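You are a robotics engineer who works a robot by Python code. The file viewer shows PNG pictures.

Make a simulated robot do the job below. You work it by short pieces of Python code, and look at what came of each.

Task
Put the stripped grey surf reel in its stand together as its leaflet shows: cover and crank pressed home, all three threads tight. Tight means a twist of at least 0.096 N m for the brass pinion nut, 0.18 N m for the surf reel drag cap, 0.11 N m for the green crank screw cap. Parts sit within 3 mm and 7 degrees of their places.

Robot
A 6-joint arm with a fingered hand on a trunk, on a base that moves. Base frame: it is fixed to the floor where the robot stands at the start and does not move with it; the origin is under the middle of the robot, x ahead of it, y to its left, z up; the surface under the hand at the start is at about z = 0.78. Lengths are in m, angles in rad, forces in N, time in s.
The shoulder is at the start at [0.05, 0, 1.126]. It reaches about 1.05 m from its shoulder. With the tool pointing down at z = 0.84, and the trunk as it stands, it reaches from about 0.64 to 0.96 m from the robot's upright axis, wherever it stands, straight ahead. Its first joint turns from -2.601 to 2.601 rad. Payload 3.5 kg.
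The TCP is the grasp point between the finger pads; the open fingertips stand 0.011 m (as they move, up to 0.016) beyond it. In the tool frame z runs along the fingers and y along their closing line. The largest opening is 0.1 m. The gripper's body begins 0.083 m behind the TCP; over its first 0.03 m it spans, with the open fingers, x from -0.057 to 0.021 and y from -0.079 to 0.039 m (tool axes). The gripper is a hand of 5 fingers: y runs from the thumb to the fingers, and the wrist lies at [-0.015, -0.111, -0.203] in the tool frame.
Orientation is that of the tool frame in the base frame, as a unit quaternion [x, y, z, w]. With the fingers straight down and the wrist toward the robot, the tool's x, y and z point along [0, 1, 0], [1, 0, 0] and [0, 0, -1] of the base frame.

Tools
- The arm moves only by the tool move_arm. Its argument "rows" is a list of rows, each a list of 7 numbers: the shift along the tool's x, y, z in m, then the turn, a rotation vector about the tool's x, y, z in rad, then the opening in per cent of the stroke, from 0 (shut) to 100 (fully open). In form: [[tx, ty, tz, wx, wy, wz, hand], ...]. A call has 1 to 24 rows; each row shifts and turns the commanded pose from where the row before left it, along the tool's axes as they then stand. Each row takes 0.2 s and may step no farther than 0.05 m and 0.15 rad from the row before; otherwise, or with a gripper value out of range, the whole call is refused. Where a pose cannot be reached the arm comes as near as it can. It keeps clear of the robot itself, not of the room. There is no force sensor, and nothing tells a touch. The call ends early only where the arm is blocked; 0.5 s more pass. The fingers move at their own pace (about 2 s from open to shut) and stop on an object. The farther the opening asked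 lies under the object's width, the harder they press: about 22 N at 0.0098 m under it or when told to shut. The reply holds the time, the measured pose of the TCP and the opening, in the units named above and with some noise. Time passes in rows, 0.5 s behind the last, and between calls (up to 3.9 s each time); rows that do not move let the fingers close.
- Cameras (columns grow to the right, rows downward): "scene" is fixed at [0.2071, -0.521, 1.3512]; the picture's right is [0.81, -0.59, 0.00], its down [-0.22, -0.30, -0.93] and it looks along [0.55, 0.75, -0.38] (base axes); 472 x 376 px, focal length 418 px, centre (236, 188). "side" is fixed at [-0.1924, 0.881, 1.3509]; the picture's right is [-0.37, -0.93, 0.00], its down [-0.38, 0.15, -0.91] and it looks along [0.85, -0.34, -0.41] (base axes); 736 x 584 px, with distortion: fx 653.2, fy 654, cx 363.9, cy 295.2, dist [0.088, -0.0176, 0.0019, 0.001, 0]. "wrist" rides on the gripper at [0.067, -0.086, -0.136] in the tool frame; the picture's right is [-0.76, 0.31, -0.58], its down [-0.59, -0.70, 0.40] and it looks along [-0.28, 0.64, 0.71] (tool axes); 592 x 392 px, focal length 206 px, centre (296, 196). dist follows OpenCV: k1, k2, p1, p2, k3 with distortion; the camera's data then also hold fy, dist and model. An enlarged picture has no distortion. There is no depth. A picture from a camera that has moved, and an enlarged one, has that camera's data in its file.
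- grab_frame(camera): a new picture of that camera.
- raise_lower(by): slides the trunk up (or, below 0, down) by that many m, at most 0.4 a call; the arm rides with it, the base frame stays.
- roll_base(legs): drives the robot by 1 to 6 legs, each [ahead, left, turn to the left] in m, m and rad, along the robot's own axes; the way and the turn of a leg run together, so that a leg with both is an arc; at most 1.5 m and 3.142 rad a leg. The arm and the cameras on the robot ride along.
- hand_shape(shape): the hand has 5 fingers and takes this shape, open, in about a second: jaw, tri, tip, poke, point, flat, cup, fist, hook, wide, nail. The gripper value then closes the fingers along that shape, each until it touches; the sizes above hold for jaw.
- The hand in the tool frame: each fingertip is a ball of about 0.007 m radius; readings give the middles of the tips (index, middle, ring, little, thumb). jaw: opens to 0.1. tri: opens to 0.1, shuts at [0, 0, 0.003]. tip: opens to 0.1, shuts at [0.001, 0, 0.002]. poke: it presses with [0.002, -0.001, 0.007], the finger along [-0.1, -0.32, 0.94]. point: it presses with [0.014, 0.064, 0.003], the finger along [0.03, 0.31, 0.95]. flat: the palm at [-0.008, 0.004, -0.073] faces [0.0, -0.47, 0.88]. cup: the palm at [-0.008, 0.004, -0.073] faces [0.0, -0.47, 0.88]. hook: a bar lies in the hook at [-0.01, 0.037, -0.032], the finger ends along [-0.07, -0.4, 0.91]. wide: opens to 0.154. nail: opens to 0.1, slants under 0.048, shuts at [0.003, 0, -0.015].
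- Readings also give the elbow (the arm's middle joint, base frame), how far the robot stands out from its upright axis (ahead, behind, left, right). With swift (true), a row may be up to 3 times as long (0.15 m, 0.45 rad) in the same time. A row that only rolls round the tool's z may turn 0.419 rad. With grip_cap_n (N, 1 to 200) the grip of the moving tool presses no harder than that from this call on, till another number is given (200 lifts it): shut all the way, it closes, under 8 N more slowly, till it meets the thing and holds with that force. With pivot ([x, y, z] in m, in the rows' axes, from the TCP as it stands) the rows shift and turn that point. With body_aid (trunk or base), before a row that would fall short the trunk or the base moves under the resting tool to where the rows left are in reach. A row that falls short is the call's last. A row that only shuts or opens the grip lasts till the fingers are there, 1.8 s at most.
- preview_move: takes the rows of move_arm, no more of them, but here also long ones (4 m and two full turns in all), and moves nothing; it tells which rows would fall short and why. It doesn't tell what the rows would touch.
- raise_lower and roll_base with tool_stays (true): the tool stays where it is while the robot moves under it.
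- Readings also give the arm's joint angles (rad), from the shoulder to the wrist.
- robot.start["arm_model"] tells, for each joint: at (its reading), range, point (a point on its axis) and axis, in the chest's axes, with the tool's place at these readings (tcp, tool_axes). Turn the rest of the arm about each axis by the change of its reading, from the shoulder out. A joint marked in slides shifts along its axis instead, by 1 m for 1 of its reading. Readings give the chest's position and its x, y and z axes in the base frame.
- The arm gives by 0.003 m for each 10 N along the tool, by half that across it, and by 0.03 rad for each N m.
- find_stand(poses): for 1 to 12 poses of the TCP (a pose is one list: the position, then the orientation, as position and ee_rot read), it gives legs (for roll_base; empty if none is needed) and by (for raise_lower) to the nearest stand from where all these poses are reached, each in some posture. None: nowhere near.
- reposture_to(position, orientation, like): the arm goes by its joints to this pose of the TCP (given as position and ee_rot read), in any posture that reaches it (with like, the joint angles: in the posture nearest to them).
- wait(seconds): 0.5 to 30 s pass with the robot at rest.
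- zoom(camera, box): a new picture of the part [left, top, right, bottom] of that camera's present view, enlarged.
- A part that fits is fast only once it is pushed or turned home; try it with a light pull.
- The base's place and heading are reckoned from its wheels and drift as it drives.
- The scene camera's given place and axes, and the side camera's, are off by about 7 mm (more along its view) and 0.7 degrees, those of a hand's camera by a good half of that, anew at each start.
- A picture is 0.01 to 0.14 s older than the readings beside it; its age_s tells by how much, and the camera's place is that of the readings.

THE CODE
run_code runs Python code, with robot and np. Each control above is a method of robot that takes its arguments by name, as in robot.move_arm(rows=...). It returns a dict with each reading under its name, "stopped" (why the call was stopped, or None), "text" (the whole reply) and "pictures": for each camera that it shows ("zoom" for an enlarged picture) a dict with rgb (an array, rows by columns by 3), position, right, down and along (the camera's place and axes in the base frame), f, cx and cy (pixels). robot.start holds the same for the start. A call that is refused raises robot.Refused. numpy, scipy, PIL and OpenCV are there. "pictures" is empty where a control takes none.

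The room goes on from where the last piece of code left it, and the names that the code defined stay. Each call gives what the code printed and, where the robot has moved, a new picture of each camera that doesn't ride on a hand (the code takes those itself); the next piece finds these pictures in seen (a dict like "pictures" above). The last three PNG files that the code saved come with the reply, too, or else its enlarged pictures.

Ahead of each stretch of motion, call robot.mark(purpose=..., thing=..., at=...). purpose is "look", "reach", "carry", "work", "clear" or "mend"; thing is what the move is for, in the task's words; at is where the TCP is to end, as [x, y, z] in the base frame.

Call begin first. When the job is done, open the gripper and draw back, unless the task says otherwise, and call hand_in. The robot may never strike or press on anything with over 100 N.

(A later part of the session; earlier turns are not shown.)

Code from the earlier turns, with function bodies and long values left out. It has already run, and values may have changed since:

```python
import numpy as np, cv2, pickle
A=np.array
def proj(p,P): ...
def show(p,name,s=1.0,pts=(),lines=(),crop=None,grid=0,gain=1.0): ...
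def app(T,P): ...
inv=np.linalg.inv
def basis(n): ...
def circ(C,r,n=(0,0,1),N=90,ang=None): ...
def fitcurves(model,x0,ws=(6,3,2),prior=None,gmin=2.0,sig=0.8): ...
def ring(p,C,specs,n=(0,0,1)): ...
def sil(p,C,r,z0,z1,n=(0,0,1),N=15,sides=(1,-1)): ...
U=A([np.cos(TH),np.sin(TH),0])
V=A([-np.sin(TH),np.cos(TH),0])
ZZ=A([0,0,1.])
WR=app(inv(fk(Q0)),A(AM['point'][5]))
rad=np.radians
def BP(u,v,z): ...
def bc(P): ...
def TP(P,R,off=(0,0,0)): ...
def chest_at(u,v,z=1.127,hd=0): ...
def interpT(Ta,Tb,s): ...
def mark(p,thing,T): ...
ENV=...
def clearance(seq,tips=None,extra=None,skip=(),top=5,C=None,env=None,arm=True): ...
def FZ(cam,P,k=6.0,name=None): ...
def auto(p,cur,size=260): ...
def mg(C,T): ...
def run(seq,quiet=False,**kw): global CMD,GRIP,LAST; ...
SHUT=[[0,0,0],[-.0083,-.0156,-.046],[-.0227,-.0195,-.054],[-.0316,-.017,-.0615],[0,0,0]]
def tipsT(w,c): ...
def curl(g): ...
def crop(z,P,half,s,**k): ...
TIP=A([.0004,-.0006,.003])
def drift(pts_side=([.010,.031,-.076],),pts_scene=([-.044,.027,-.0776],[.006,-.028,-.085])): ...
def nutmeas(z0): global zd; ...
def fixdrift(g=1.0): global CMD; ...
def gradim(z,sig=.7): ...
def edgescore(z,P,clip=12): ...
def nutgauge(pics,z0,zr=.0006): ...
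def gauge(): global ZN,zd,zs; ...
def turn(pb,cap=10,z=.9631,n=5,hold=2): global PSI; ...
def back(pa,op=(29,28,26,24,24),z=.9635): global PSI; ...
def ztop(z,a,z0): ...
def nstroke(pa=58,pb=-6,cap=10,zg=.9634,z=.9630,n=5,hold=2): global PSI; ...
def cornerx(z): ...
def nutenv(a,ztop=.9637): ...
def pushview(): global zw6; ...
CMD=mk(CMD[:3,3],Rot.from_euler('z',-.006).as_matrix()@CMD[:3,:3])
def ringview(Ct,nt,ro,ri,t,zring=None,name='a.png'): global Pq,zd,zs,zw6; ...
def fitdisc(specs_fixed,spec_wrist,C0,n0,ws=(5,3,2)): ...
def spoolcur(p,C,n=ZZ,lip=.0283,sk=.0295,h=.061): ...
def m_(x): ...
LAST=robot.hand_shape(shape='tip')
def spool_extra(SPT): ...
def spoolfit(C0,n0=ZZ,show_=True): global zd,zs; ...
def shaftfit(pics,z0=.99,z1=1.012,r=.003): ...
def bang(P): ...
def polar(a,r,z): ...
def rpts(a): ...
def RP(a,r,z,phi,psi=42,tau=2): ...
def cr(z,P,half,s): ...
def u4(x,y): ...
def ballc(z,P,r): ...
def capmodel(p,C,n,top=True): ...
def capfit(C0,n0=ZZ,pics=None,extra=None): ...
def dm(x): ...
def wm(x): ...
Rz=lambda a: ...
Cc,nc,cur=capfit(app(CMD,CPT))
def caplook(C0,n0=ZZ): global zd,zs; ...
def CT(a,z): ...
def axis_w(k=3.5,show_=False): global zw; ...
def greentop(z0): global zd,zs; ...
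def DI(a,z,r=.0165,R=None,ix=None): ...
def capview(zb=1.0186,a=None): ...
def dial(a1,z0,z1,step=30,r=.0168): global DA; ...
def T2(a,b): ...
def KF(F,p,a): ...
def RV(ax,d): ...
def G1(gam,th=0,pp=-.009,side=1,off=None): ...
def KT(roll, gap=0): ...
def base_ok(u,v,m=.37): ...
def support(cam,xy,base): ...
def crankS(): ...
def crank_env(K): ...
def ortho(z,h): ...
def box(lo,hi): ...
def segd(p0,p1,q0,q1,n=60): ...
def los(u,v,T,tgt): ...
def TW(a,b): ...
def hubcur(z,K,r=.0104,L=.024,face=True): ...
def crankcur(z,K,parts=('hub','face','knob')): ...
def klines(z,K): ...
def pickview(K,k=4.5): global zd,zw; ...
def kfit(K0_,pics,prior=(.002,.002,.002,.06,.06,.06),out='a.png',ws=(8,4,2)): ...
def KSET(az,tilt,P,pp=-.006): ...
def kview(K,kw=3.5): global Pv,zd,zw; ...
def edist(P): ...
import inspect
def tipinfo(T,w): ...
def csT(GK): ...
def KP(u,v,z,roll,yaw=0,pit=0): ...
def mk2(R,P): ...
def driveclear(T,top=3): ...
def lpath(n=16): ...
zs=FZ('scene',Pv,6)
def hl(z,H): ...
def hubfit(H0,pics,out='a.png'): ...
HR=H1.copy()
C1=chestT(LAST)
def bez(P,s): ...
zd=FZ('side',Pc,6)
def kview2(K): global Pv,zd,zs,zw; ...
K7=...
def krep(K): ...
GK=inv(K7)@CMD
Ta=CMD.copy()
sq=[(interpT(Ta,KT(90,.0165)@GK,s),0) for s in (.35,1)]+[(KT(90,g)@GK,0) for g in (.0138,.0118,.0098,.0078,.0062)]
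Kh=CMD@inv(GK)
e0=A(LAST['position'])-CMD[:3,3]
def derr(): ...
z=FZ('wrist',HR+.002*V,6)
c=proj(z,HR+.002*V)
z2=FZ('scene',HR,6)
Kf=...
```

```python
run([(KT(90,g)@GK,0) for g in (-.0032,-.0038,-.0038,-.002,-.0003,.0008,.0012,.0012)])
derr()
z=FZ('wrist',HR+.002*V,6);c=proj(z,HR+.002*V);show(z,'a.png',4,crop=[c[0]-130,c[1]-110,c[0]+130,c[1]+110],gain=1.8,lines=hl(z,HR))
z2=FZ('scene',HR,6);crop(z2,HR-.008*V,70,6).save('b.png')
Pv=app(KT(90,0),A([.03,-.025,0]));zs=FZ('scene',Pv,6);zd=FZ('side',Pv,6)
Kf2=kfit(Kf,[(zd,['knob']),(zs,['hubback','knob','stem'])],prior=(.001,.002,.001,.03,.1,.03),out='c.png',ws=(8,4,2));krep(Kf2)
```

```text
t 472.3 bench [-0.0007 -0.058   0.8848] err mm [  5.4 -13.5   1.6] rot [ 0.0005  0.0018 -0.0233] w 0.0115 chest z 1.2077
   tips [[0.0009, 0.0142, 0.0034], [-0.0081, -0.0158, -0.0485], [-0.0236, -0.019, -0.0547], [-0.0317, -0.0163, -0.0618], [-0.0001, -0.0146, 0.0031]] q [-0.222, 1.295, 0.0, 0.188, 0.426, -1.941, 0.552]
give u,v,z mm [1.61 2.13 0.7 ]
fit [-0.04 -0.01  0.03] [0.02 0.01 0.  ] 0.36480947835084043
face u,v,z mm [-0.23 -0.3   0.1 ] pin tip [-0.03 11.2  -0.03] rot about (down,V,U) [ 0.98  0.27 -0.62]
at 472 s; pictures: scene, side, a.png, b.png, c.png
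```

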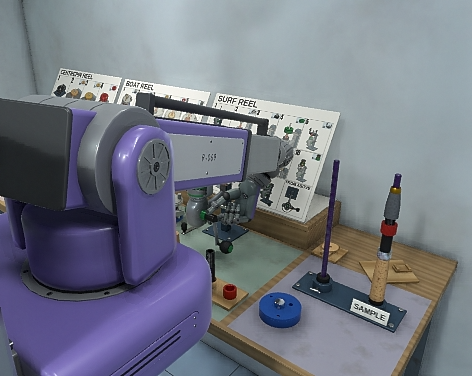

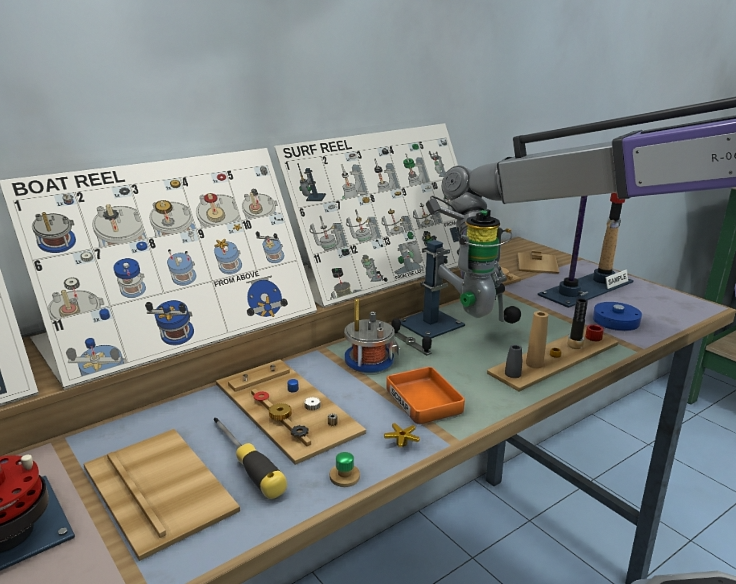

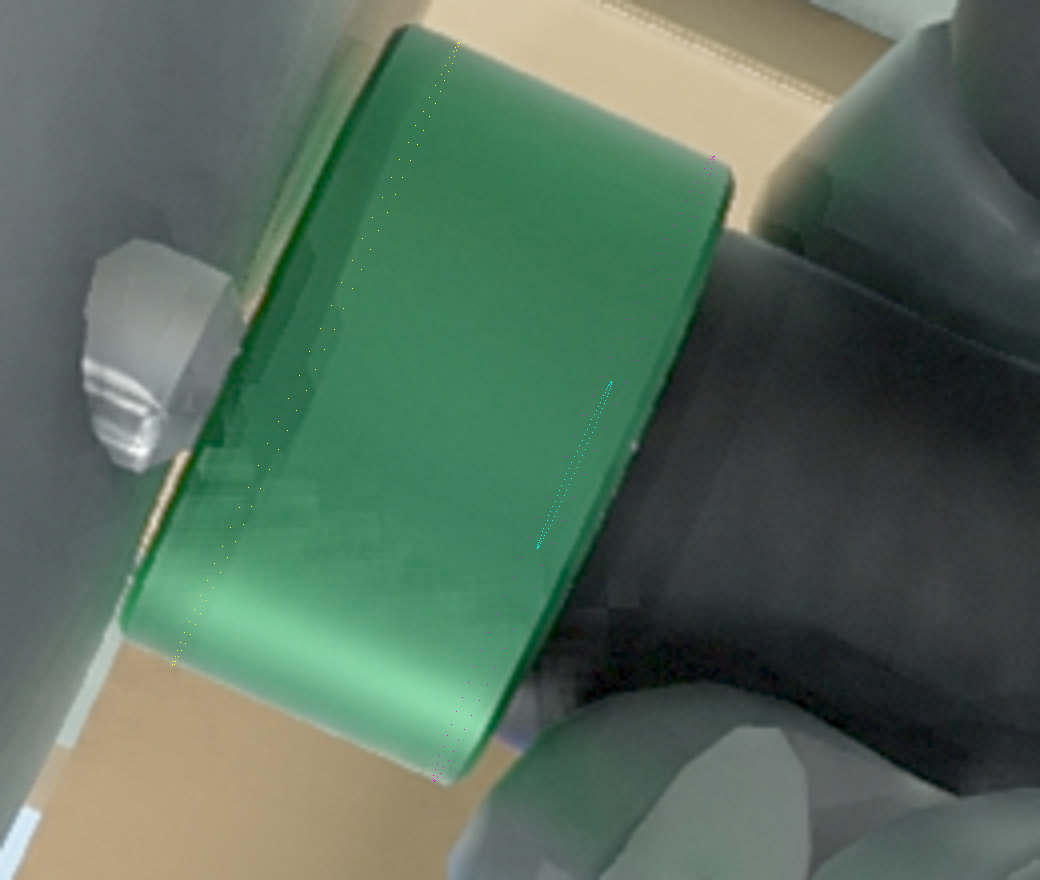

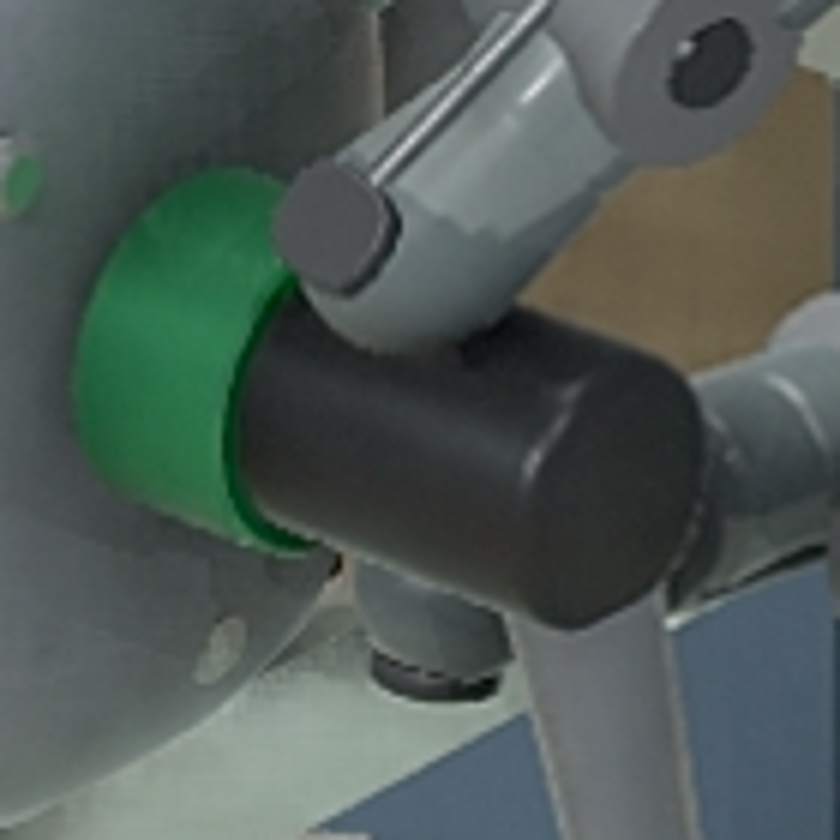

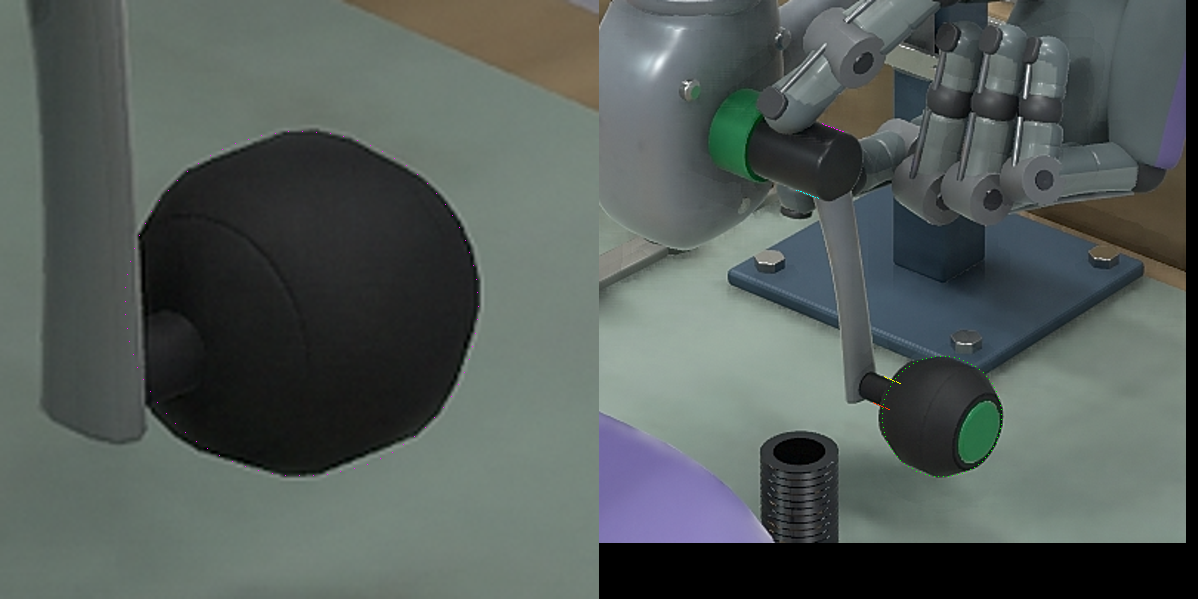

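```python
PC=BP(-.151,.395,.803);HL=BP(-.0049,.0328,.8822)
zc=FZ('side',PC,6);crop(zc,PC,130,4,lines=[proj(zc,circ(BP(-.151,.395,z),.0117,ZZ)) for z in (.810,.797)]).save('a.png')
zl=FZ('side',HL,6);crop(zl,HL,90,5,lines=[proj(zl,circ(HL,r,V)) for r in (.012,.0032)]).save('b.png')
z=robot.zoom(camera='side',box=[385,235,455,290])['pictures']['zoom'];show(z,'c.png',1.6,gain=1.2)
am=robot.start['arm_model'];print(am)
```

```text
{'at': [0.1309, 2.01289, 0.0, 0.19827, 0.08011, -1.37183, -0.12043], 'range': [[-2.56563, 2.56563], [0.66323, 2.40855], [0.0, 0.0], [0.0, 0.33161], [-2.86234, 2.86234], [-2.00713, 2.00713], [-3.00197, 3.00197]], 'point': [[0.0491, -0.0005, -0.1296], [0.049, -0.0006, 0.0004], [0.3715, -0.0431, 0.1547], [0.567, -0.0689, 0.2482], [0.567, -0.0689, 0.2482], [0.6566, -0.0807, 0.2911], [0.6957, -0.0807, 0.2392]], 'axis': [[0.0009, 0.0005, -1.0], [-0.1305, -0.9915, -0.0006], [0.0, 0.0, 0.0], [0.8957, -0.1181, 0.4286], [0.8957, -0.1181, 0.4286], [-0.096, -0.9927, -0.073], [0.6026, 0.0004, -0.798]], 'slides': [False, False, False, True, False, False, False], 'tcp': [0.768, -0.0656, 0.0882], 'tool_axes': [[0.0001, 1.0, 0.0005], [1.0, -0.0001, 0.001], [0.001, 0.0005, -1.0]]}
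at 472 s; pictures: a.png, b.png, c.png
```

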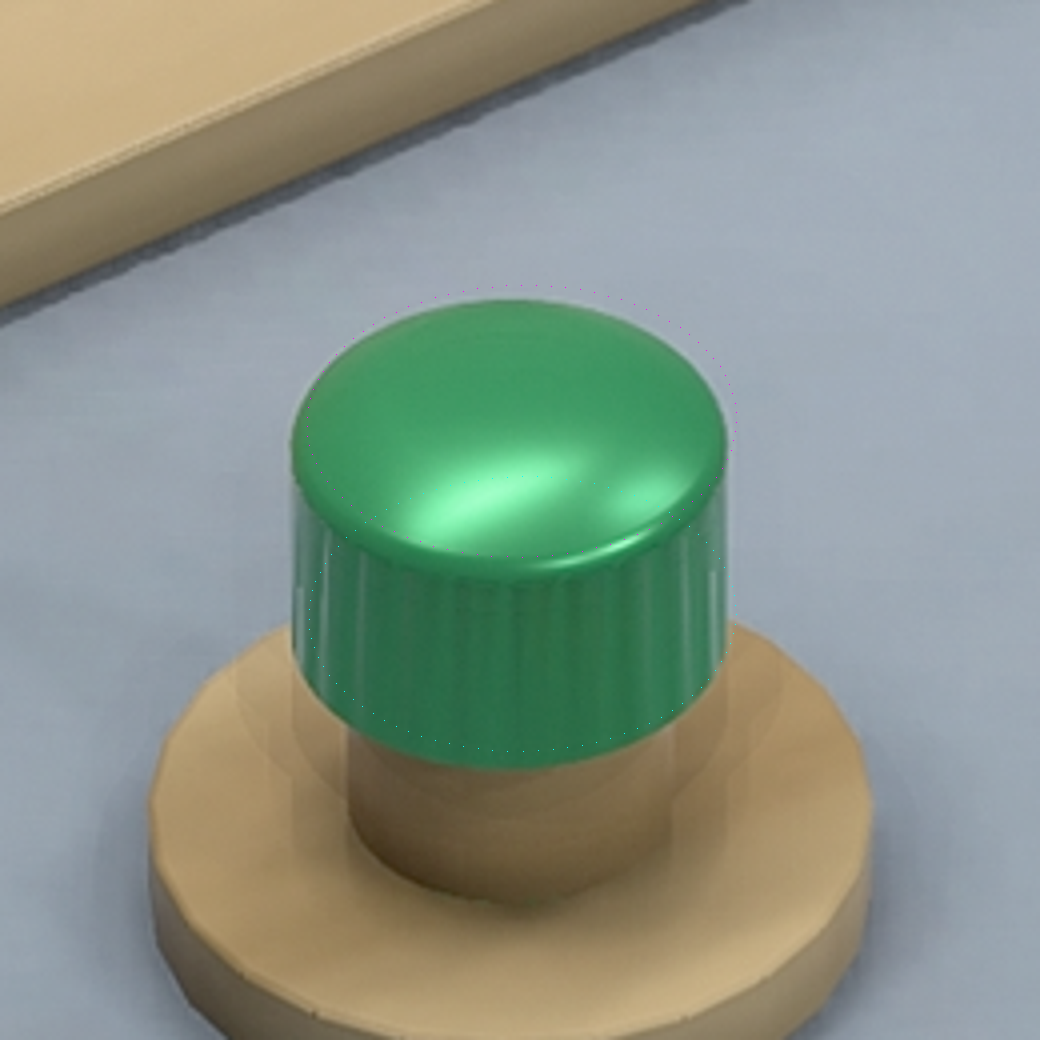

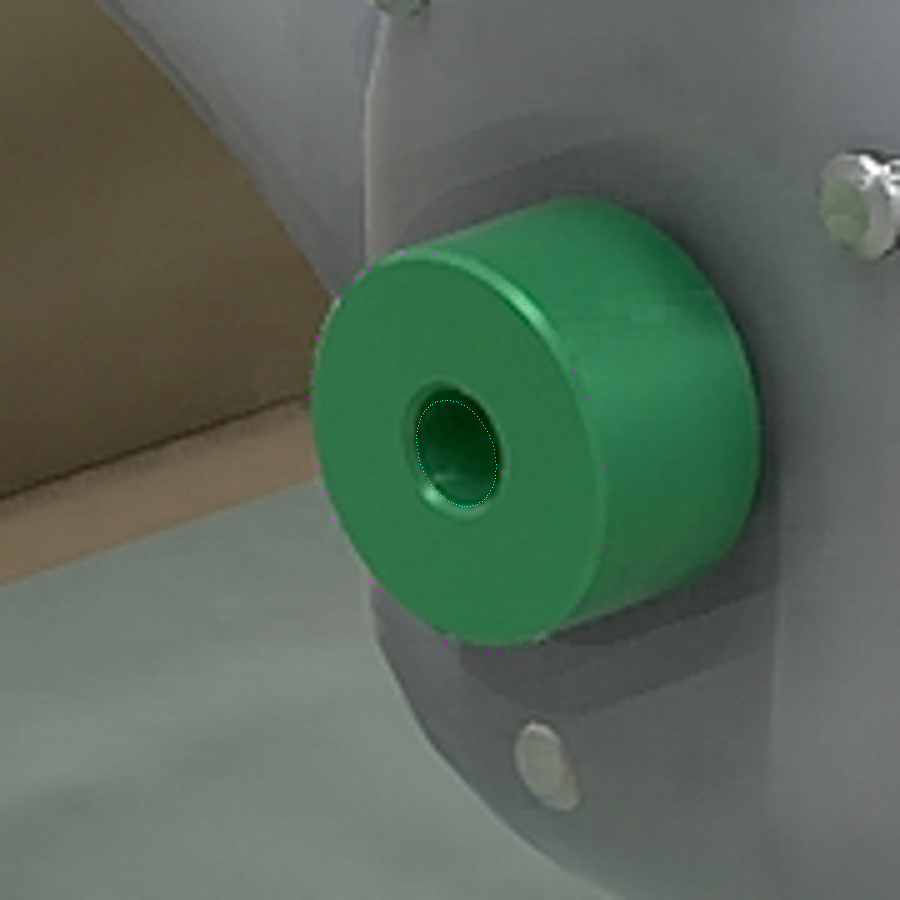

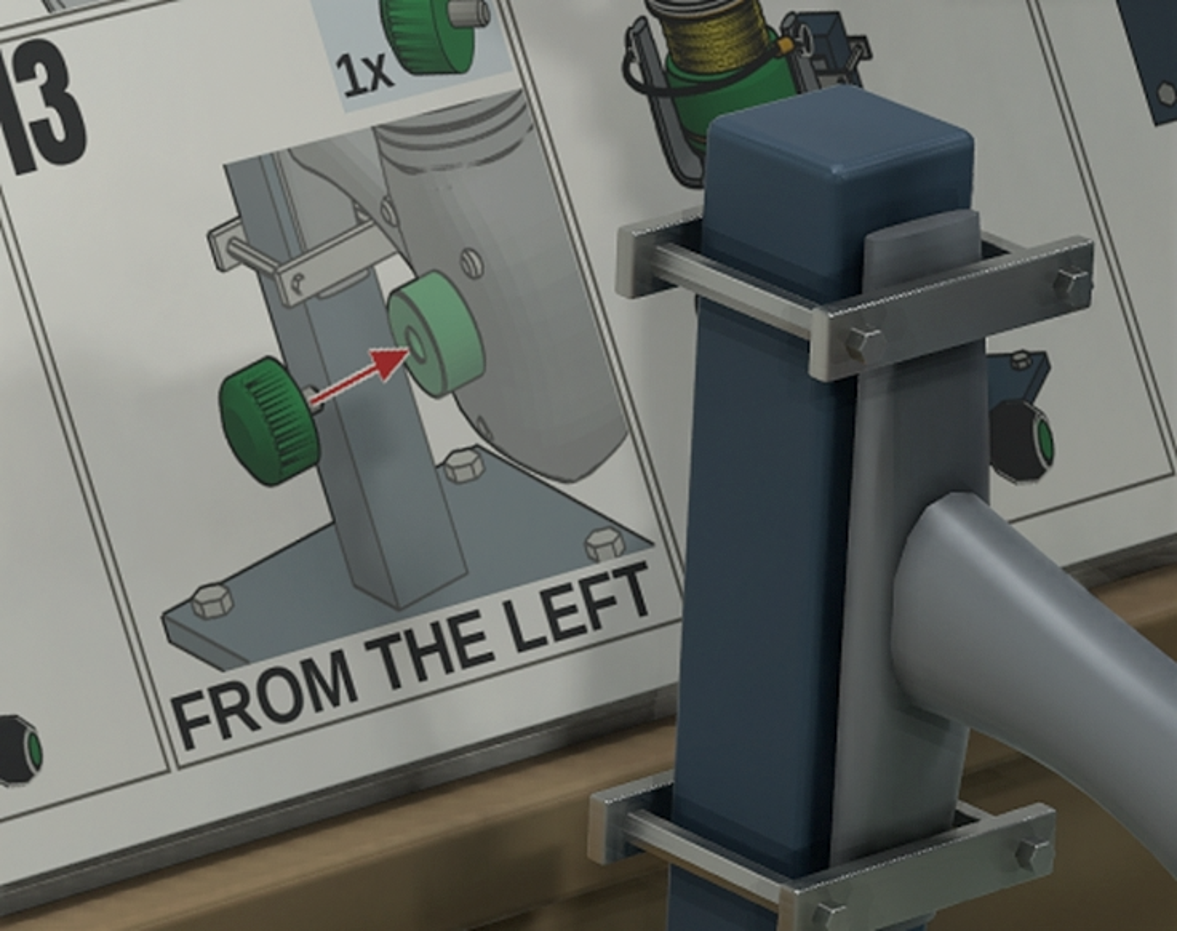

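```python
PC=BP(-.151,.395,.797);zc=FZ('side',PC,6)
d=zc['position']-PC;a0=np.degrees(np.arctan2(d[1],d[0]));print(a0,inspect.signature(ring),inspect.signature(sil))
def arc(z,C,r,a1,a2,n=30):
    t=np.radians(np.linspace(a0+a1,a0+a2,n));return proj(z,C+r*np.c_[np.cos(t),np.sin(t),0*t])
tst=ring(zc,PC,[(.02,0,[(-60,60)])],ZZ);print(type(tst),len(tst),[type(x) for x in tst[0]],[np.shape(x) for x in tst[0][1:]])
def capm(x):
    C=BP(-.151+x[0],.395+x[1],0);R=.020+x[2];r=.012+x[3];zb=.797+x[4];zt=.809+x[5];zd_=.7853+x[6]
    o=[]
    o+=ring(zc,C,[(R,.7803,[(-70,70)]),(R,zd_,[(-130,130)]),(r,zb,[(-75,75)]),(r,zt,[(110,250)])],ZZ)
    o+=sil(zc,C,r,zb+.001,zt-.002,ZZ)
    return o
cur=capm(np.zeros(7));auto(zc,cur,900).save('a.png')
```

```text
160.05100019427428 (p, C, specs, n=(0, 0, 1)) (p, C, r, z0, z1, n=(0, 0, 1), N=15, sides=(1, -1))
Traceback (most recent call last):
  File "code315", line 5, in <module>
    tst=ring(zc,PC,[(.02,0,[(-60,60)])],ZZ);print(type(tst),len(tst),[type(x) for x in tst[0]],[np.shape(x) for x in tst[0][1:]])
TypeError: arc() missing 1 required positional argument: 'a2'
at 472 s; pictures: 1275_zoom.png
```

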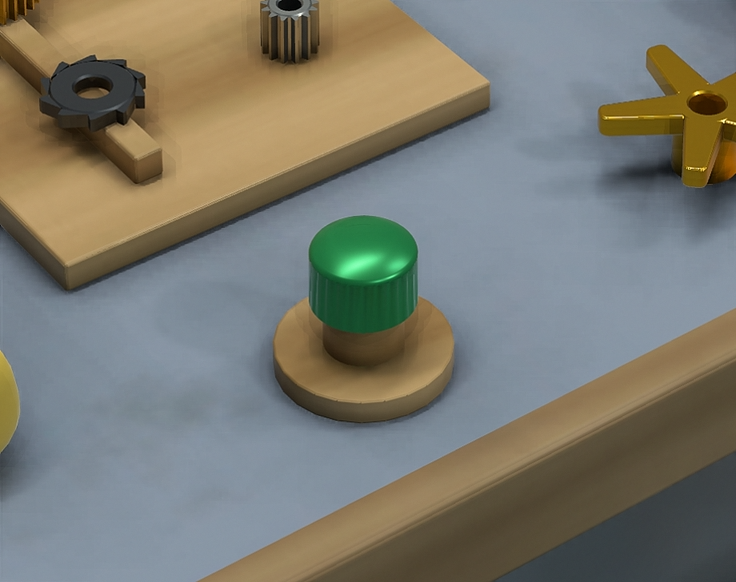

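```python
import linecache,dis,gc
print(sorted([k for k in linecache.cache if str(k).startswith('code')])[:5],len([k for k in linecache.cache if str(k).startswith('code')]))
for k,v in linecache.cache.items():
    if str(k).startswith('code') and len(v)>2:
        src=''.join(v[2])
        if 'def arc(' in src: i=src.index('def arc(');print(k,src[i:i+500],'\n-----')
dis.dis(ring)
```

```text
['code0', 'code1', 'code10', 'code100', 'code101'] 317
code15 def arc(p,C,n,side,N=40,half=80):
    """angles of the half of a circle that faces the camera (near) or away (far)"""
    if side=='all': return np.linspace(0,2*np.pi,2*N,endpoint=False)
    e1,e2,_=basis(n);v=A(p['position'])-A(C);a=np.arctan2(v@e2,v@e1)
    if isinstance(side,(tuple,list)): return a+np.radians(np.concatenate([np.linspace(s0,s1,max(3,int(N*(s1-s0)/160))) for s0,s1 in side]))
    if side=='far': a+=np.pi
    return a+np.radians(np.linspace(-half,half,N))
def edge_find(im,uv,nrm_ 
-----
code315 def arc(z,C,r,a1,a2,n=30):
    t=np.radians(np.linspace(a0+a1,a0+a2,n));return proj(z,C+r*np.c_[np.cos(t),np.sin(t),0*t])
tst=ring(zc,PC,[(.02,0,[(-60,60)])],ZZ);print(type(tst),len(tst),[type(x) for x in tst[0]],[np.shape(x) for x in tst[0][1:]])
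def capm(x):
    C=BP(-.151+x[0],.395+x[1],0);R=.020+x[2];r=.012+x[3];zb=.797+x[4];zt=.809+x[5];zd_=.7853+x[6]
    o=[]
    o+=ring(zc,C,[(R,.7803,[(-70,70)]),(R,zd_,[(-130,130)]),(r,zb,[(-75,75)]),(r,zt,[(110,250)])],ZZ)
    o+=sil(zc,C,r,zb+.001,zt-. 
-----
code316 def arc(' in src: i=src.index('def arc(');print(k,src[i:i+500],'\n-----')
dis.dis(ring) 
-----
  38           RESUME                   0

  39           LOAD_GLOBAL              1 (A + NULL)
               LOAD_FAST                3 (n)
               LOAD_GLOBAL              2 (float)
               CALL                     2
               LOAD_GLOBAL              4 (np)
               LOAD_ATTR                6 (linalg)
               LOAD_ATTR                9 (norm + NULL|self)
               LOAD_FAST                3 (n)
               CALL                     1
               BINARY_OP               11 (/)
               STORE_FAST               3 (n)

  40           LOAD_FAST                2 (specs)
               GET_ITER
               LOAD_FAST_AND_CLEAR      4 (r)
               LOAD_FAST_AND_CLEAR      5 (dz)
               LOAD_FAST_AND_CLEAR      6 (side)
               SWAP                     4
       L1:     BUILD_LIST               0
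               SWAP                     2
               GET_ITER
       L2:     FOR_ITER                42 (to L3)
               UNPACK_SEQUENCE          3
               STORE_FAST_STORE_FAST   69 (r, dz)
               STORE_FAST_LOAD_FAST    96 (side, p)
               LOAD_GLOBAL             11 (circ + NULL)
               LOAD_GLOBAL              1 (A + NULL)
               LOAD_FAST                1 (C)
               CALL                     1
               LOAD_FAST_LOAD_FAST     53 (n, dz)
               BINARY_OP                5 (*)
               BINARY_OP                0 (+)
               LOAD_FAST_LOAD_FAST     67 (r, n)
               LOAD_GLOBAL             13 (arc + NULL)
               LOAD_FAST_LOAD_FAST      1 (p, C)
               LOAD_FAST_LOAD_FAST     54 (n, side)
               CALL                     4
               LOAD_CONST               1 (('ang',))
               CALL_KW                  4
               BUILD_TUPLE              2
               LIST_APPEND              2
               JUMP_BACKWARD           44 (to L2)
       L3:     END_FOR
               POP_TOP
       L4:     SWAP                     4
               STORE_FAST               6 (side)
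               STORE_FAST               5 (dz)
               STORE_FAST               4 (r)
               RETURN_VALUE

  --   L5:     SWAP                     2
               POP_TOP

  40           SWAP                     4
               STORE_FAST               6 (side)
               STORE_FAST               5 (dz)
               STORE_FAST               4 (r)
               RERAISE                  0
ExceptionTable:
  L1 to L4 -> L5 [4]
at 472 s; pictures: none, as the robot has not moved
```

```python
import ast
def srcof(name,which=-1):
    found=[]
    for k in sorted([k for k in linecache.cache if str(k).startswith('code') and len(linecache.cache[k])>2],key=lambda s:int(s[4:])):
        src=''.join(linecache.cache[k][2])
        try: tree=ast.parse(src)
        except Exception: continue
        for n_ in tree.body:
            if isinstance(n_,ast.FunctionDef) and n_.name==name: found.append((k,ast.get_source_segment(src,n_)))
    return found
fs=srcof('arc');print([k for k,_ in fs]);exec([s for k,s in fs if k!='code315'][-1])
for nm in ['plan','W','check','clearance','status','mark','ORI','TP','sil','fitcurves','tri','ik_any','new_epoch','leg_to','segd','hand_pts','bez','hl','tipinfo','mk','mk2','KP','lpath','derr','krep','capm']:
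    f=srcof(nm)
    if f: print('#',[k for k,_ in f]);print(f[-1][1] if nm not in('bez','hl','tipinfo','mk2','KP','lpath','derr','krep','capm') else '')
```

```text
['code315']
Traceback (most recent call last):
  File "code317", line 11, in <module>
    fs=srcof('arc');print([k for k,_ in fs]);exec([s for k,s in fs if k!='code315'][-1])
                                                  ~~~~~~~~~~~~~~~~~~~~~~~~~~~~~~~~~^^^^
IndexError: list index out of range
at 472 s; pictures: none, as the robot has not moved
```

```python
def arc(p,C,n,side,N=40,half=80):
    """angles of the half of a circle that faces the camera (near) or away (far)"""
    if side=='all': return np.linspace(0,2*np.pi,2*N,endpoint=False)
    e1,e2,_=basis(n);v=A(p['position'])-A(C);a=np.arctan2(v@e2,v@e1)
    if isinstance(side,(tuple,list)): return a+np.radians(np.concatenate([np.linspace(s0,s1,max(3,int(N*(s1-s0)/160))) for s0,s1 in side]))
    if side=='far': a+=np.pi
    return a+np.radians(np.linspace(-half,half,N))
import re
def grepdef(name):
    out=[]
    for k in sorted([k for k in linecache.cache if str(k).startswith('code') and len(linecache.cache[k])>2],key=lambda s:int(s[4:])):
        L=''.join(linecache.cache[k][2]).split('\n')
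        for i,l in enumerate(L):
            if l.startswith('def %s('%name):
                j=i+1
                while j<len(L) and L[j].startswith(' '): j+=1
                out.append((k,'\n'.join(L[i:j])))
    return out
for nm in ['plan','W','check','clearance','status','mark','ORI','TP','sil','fitcurves','tri','ik_any','new_epoch','leg_to','segd']:
    f=grepdef(nm)
    if f: print('#',[k for k,_ in f]);print(f[-1][1])
for nm in ['bez','hl','tipinfo','mk2','KP','lpath','derr','krep','csT','hubfit','driveclear','kview2','capm','srcof']:
    print(nm,[k for k,_ in grepdef(nm)],end='; ')
```

```text
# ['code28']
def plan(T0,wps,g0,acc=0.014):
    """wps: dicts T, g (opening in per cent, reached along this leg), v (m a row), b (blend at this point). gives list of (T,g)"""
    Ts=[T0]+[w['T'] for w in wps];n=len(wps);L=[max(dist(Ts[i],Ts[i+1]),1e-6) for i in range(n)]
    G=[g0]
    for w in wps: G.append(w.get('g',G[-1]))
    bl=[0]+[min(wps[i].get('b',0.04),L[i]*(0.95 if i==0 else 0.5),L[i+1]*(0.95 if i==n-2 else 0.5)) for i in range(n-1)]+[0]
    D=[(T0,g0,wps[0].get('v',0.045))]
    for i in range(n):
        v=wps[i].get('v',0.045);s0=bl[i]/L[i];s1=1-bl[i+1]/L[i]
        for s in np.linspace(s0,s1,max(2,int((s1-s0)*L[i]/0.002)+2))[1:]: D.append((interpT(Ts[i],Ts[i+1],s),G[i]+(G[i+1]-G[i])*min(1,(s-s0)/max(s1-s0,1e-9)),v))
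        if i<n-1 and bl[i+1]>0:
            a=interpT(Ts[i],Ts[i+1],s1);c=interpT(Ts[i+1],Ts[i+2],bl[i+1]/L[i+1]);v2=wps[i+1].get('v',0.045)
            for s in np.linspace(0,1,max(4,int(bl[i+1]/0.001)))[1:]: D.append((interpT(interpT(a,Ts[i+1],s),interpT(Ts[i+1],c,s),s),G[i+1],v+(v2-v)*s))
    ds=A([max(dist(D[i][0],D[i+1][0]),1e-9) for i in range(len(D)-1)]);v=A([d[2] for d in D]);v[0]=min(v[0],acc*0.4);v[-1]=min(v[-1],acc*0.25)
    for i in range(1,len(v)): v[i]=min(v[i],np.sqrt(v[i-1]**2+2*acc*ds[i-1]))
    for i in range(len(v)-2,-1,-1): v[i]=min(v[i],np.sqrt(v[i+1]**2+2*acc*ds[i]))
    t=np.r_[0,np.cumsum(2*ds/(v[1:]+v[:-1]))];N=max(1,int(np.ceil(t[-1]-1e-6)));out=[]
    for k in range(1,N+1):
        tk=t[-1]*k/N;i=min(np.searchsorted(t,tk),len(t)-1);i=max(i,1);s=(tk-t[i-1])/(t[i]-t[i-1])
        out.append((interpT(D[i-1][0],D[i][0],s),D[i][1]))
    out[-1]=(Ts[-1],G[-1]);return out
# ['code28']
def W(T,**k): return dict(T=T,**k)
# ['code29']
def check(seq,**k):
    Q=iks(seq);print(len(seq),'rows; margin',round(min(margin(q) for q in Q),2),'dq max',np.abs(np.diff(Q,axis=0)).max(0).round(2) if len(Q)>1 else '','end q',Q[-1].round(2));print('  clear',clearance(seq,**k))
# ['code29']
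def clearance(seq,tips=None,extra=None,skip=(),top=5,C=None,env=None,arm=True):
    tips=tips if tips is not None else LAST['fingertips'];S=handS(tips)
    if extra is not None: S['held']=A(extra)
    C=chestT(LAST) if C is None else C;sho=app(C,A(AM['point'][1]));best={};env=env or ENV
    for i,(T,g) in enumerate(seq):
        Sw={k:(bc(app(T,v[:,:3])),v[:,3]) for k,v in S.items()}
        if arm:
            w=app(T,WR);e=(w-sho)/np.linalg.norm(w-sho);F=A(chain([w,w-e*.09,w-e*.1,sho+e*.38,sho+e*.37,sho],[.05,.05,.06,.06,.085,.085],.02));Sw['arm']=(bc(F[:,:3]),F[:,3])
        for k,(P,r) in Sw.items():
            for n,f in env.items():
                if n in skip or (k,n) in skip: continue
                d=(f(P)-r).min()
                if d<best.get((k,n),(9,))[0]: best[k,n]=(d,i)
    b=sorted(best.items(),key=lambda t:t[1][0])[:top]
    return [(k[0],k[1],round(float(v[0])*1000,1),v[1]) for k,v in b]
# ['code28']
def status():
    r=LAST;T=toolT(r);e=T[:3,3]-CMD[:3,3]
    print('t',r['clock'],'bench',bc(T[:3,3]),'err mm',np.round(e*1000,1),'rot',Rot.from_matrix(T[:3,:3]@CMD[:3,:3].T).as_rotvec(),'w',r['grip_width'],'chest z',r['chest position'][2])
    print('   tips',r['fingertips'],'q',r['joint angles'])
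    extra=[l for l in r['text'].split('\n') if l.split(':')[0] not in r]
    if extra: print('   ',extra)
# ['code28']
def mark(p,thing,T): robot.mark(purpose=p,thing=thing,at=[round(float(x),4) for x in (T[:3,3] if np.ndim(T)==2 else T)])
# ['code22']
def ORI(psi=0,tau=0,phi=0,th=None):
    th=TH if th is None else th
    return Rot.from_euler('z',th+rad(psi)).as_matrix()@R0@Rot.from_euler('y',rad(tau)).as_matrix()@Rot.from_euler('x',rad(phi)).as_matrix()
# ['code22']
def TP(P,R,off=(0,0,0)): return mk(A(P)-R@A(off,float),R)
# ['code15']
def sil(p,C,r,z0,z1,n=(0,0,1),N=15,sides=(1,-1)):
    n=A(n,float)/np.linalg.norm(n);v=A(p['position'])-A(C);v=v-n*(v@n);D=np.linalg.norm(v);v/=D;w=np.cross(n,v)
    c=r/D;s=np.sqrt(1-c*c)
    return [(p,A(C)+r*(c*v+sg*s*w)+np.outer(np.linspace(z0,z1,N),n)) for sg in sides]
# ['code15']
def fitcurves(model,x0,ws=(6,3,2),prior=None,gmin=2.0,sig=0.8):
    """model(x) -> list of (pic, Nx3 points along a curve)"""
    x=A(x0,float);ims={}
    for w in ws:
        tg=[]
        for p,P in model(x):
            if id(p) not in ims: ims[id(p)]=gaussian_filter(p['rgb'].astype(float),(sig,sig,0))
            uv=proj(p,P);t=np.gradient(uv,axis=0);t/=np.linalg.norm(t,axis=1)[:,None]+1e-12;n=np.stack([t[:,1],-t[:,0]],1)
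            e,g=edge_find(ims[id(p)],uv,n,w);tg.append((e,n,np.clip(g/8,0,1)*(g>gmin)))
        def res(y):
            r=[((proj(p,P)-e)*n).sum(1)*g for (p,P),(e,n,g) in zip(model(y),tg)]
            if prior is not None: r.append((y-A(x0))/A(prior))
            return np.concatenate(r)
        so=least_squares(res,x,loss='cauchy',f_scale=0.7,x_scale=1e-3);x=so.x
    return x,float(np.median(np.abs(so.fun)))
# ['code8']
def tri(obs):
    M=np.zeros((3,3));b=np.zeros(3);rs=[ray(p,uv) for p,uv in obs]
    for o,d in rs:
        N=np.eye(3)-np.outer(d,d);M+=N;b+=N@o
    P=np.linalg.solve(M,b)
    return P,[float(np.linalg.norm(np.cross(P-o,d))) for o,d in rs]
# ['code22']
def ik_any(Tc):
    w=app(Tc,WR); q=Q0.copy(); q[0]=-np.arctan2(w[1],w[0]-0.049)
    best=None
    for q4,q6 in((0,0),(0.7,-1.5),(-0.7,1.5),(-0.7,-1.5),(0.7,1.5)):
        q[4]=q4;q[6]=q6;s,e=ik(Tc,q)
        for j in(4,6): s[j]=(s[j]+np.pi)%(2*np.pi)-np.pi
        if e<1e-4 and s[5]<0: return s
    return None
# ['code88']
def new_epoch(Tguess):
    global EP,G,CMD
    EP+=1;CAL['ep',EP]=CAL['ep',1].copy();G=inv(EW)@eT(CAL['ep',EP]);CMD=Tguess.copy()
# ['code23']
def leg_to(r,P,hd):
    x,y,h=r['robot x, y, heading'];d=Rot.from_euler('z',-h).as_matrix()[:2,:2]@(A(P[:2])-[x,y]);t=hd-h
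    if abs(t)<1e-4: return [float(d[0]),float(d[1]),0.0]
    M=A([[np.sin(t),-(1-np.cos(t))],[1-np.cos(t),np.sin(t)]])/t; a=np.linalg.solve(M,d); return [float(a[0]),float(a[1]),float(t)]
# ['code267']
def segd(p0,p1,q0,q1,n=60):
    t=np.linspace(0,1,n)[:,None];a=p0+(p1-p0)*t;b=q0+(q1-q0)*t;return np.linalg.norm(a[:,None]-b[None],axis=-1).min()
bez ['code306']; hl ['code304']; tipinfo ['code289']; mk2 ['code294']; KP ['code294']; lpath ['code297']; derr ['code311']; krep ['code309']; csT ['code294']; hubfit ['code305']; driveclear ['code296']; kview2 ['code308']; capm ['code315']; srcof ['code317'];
at 472 s; pictures: none, as the robot has not moved
```

```python
def capm(x):
    C=BP(-.151+x[0],.395+x[1],0);R=.020+x[2];r=.012+x[3];zb=.796+x[4];zt=.8085+x[5];zd_=.7853+x[6]
    o=[]
    o+=ring(zc,C,[(R,.7803,[(-70,70)]),(R,zd_,[(95,130)]),(R,zd_,[(-130,-95)]),(r,zb,[(-75,75)]),(r,zt,[(95,125)]),(r,zt,[(-125,-95)])],ZZ)
    o+=sil(zc,C,r,zb+.001,zt-.002,ZZ)
    return o
x,e=fitcurves(capm,A([0,.001,0,0,0,0,0]),ws=(8,4,2),prior=[.004,.004,.002,.001,.003,.003,.002]);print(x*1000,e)
auto(zc,capm(x),900).save('a.png');xcap=x.copy()
for nm in ['handS','iks','dist','chain']: print(grepdef(nm)[-1][1])
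src=''.join(linecache.cache['code29'][2]);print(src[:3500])
```

```text
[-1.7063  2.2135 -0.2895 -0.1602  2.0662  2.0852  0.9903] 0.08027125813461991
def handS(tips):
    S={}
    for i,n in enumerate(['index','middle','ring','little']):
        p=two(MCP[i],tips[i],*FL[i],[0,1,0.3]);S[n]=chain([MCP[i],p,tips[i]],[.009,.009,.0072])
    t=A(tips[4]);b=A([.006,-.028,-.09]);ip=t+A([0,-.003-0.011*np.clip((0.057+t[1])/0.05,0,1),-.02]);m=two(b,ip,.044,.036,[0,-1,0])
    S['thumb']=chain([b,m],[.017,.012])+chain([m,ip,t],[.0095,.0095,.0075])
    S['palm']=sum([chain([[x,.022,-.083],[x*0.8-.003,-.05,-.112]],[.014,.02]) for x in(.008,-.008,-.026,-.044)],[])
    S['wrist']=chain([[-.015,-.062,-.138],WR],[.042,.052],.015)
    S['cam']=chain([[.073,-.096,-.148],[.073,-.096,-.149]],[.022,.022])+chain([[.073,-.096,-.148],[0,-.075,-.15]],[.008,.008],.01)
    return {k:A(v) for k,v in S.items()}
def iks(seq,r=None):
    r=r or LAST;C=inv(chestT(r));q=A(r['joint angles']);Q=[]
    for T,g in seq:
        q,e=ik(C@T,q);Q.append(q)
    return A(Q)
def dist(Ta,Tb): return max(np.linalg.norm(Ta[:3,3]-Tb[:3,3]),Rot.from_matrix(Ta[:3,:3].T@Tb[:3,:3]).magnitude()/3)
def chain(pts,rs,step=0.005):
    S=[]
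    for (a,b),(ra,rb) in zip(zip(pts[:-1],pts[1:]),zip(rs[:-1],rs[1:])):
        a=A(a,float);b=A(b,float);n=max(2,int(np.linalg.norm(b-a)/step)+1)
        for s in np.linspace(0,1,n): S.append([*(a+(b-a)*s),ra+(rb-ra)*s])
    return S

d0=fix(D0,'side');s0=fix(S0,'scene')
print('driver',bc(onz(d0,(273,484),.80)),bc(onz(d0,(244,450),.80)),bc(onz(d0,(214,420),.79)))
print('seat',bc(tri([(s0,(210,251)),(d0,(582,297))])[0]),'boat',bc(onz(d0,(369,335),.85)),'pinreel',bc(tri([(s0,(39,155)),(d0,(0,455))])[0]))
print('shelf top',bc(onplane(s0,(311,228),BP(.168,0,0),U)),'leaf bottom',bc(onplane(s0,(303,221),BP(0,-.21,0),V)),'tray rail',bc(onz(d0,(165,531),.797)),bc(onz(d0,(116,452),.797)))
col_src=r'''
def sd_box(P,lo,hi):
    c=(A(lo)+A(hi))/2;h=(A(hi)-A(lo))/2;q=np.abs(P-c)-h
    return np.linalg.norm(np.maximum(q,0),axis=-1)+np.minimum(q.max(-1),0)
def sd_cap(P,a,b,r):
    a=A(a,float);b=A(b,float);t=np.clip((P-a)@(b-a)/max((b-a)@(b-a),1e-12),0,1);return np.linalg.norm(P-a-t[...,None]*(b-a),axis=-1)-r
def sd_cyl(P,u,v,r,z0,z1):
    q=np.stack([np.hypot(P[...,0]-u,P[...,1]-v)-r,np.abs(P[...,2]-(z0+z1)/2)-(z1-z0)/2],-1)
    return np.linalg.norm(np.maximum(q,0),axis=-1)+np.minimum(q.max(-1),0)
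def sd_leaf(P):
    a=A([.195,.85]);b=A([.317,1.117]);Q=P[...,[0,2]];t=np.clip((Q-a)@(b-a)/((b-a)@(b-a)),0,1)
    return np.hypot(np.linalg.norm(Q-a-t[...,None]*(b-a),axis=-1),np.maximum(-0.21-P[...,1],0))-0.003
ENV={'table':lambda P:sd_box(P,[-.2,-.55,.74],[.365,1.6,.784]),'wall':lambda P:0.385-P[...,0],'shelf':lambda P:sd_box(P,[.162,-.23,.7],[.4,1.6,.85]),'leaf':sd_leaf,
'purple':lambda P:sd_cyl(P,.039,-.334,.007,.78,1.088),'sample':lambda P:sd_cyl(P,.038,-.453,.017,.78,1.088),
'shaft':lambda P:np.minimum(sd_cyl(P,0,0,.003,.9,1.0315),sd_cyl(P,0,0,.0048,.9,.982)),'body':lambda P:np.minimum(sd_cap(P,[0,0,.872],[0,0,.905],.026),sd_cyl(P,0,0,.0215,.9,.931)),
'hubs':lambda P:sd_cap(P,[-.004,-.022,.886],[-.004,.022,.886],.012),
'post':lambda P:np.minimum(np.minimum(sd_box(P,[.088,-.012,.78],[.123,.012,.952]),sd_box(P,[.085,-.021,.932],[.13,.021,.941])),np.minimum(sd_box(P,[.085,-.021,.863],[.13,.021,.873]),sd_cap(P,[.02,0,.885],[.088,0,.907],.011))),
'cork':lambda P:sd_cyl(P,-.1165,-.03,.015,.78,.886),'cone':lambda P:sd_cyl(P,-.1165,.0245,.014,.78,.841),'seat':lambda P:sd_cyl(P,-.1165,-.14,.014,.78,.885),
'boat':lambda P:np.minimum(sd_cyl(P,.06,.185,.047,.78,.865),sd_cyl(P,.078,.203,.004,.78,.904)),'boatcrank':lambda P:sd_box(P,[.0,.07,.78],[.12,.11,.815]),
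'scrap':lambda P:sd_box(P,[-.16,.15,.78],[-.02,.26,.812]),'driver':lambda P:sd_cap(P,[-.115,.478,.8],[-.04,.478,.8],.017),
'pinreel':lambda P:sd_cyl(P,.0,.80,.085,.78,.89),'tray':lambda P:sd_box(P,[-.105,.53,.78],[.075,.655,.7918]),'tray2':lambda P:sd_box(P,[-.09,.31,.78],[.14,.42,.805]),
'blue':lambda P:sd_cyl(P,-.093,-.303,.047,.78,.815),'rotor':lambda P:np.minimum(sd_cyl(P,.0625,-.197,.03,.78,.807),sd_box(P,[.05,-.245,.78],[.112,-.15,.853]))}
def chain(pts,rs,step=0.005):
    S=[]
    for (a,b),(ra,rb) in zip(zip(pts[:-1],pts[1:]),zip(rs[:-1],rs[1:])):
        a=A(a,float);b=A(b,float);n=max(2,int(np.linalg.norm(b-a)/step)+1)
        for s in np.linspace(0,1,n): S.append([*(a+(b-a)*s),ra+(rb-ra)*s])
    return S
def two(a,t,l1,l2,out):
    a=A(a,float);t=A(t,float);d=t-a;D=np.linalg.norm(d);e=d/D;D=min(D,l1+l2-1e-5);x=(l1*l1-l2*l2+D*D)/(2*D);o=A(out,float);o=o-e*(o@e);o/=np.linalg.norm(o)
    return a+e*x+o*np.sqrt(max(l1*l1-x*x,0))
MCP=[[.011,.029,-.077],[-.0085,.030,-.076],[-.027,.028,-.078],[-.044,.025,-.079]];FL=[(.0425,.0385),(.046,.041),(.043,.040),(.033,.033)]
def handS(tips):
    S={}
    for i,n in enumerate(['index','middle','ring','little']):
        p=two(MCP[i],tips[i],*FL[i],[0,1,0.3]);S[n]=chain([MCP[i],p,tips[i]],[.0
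at 472 s; pictures: a.png
```

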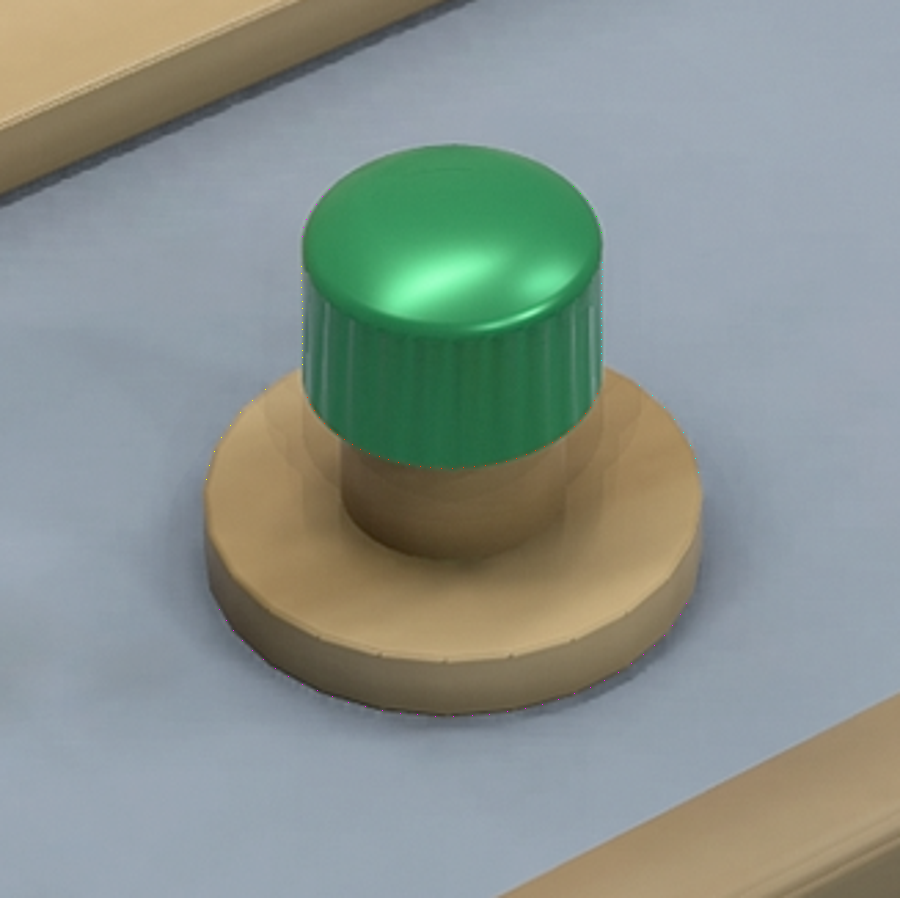

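```python
ENV['crank']=crank_env(KT(90,0))
CAPC=BP(-.151+xcap[0],.395+xcap[1],.796+xcap[4]);RC=.0119
def SF(al,gap=0,H=None):
    """cap frame at the left hub: z into the hole, -y towards the wrist; al: wrist from the vertical, >0 to the back"""
    H=HL if H is None else H
    y=-(np.cos(rad(al))*ZZ+np.sin(rad(al))*U);z=-V;return mk2(np.c_[np.cross(y,z),y,z],H+gap*V)
def GS(d=.008,tau=0,phi=0): return TP(A([0,0,-d]),RV([0,1,0],tau)@RV([1,0,0],phi),TIP)
tps=tipsT(.018,SHUT);tpo=tipsT(.031,curl(34))
Cs=chest_at(-.68,.3,1.2084)
for al in range(60,-151,-15):
    T=SF(al,0)@GS();print(al,bc(app(T,WR)).round(3),clearance([(T,0)],tips=tpo,C=Cs,skip=('hubs','body'),top=4))
```

```text
60 [0.099 0.247 0.924] [('wrist', 'boat', -39.9, 0), ('palm', 'boat', -18.5, 0), ('arm', 'boat', -1.2, 0), ('little', 'boatcrank', 10.1, 0)]
45 [0.084 0.247 0.95 ] [('wrist', 'boat', -18.8, 0), ('palm', 'boat', -10.1, 0), ('little', 'boatcrank', 10.7, 0), ('arm', 'boat', 10.8, 0)]
30 [0.064 0.247 0.97 ] [('palm', 'boat', -4.2, 0), ('wrist', 'boat', 0.6, 0), ('little', 'boatcrank', 15.3, 0), ('palm', 'boatcrank', 16.5, 0)]
15 [0.039 0.247 0.985] [('palm', 'boat', 0.8, 0), ('wrist', 'boat', 19.2, 0), ('thumb', 'rotor', 21.8, 0), ('little', 'boat', 22.4, 0)]
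0 [0.011 0.247 0.993] [('palm', 'boat', 5.3, 0), ('little', 'boat', 20.8, 0), ('thumb', 'rotor', 20.9, 0), ('thumb', 'shaft', 22.2, 0)]
-15 [-0.019  0.247  0.993] [('palm', 'boat', 10.1, 0), ('little', 'boat', 20.3, 0), ('thumb', 'rotor', 22.7, 0), ('thumb', 'shaft', 23.5, 0)]
-30 [-0.047  0.247  0.986] [('palm', 'boat', 14.2, 0), ('ring', 'boat', 23.6, 0), ('little', 'boat', 24.1, 0), ('index', 'nutS', 25.6, 0)]
-45 [-0.072  0.247  0.971] [('palm', 'boat', 17.1, 0), ('middle', 'boat', 25.7, 0), ('index', 'nutS', 25.9, 0), ('ring', 'boat', 26.3, 0)]
-60 [-0.093  0.247  0.951] [('palm', 'boat', 18.3, 0), ('index', 'post', 25.7, 0), ('middle', 'boat', 25.8, 0), ('index', 'nutS', 26.5, 0)]
-75 [-0.108  0.247  0.926] [('cam', 'scrap', 2.8, 0), ('palm', 'boat', 17.4, 0), ('index', 'post', 24.0, 0), ('index', 'boat', 26.1, 0)]
-90 [-0.115  0.247  0.898] [('cam', 'scrap', -24.4, 0), ('cam', 'table', 7.3, 0), ('palm', 'boat', 17.5, 0), ('index', 'post', 23.0, 0)]
-105 [-0.116  0.247  0.868] [('cam', 'scrap', -29.4, 0), ('cam', 'table', -14.9, 0), ('wrist', 'scrap', 4.5, 0), ('arm', 'scrap', 6.5, 0)]
-120 [-0.108  0.247  0.84 ] [('cam', 'table', -30.7, 0), ('wrist', 'scrap', -23.8, 0), ('arm', 'scrap', -21.8, 0), ('cam', 'scrap', -20.7, 0)]
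-135 [-0.094  0.247  0.815] [('wrist', 'scrap', -49.1, 0), ('arm', 'scrap', -47.1, 0), ('cam', 'table', -38.9, 0), ('cam', 'scrap', -19.9, 0)]
-150 [-0.074  0.247  0.794] [('wrist', 'scrap', -65.2, 0), ('arm', 'scrap', -63.2, 0), ('cam', 'table', -39.0, 0), ('wrist', 'table', -38.2, 0)]
at 472 s; pictures: none, as the robot has not moved
```

```python
Pb=BP(.06,.185,.84);zb_=FZ('side',Pb,5)
L=[proj(zb_,circ(BP(.06,.185,z),.047,ZZ)) for z in (.7803,.865)]
show(zb_,'a.png',1.7,lines=L,gain=1.3,grid=50)
Ps=BP(-.09,.2,.8);zs_=FZ('side',Ps,5)
def rect(z,u0,u1,v0,v1,h): 
    t=np.linspace(0,1,60);P=[BP(u0+(u1-u0)*s,v,h) for s in t for v in(v0,v1)]+[BP(u,v0+(v1-v0)*s,h) for s in t for u in(u0,u1)];return proj(z,A(P))
show(zs_,'b.png',1.5,lines=[rect(zs_,-.16,-.02,.15,.26,.812)],gain=1.3,grid=50)
```

```text
at 472 s; pictures: a.png, b.png
```

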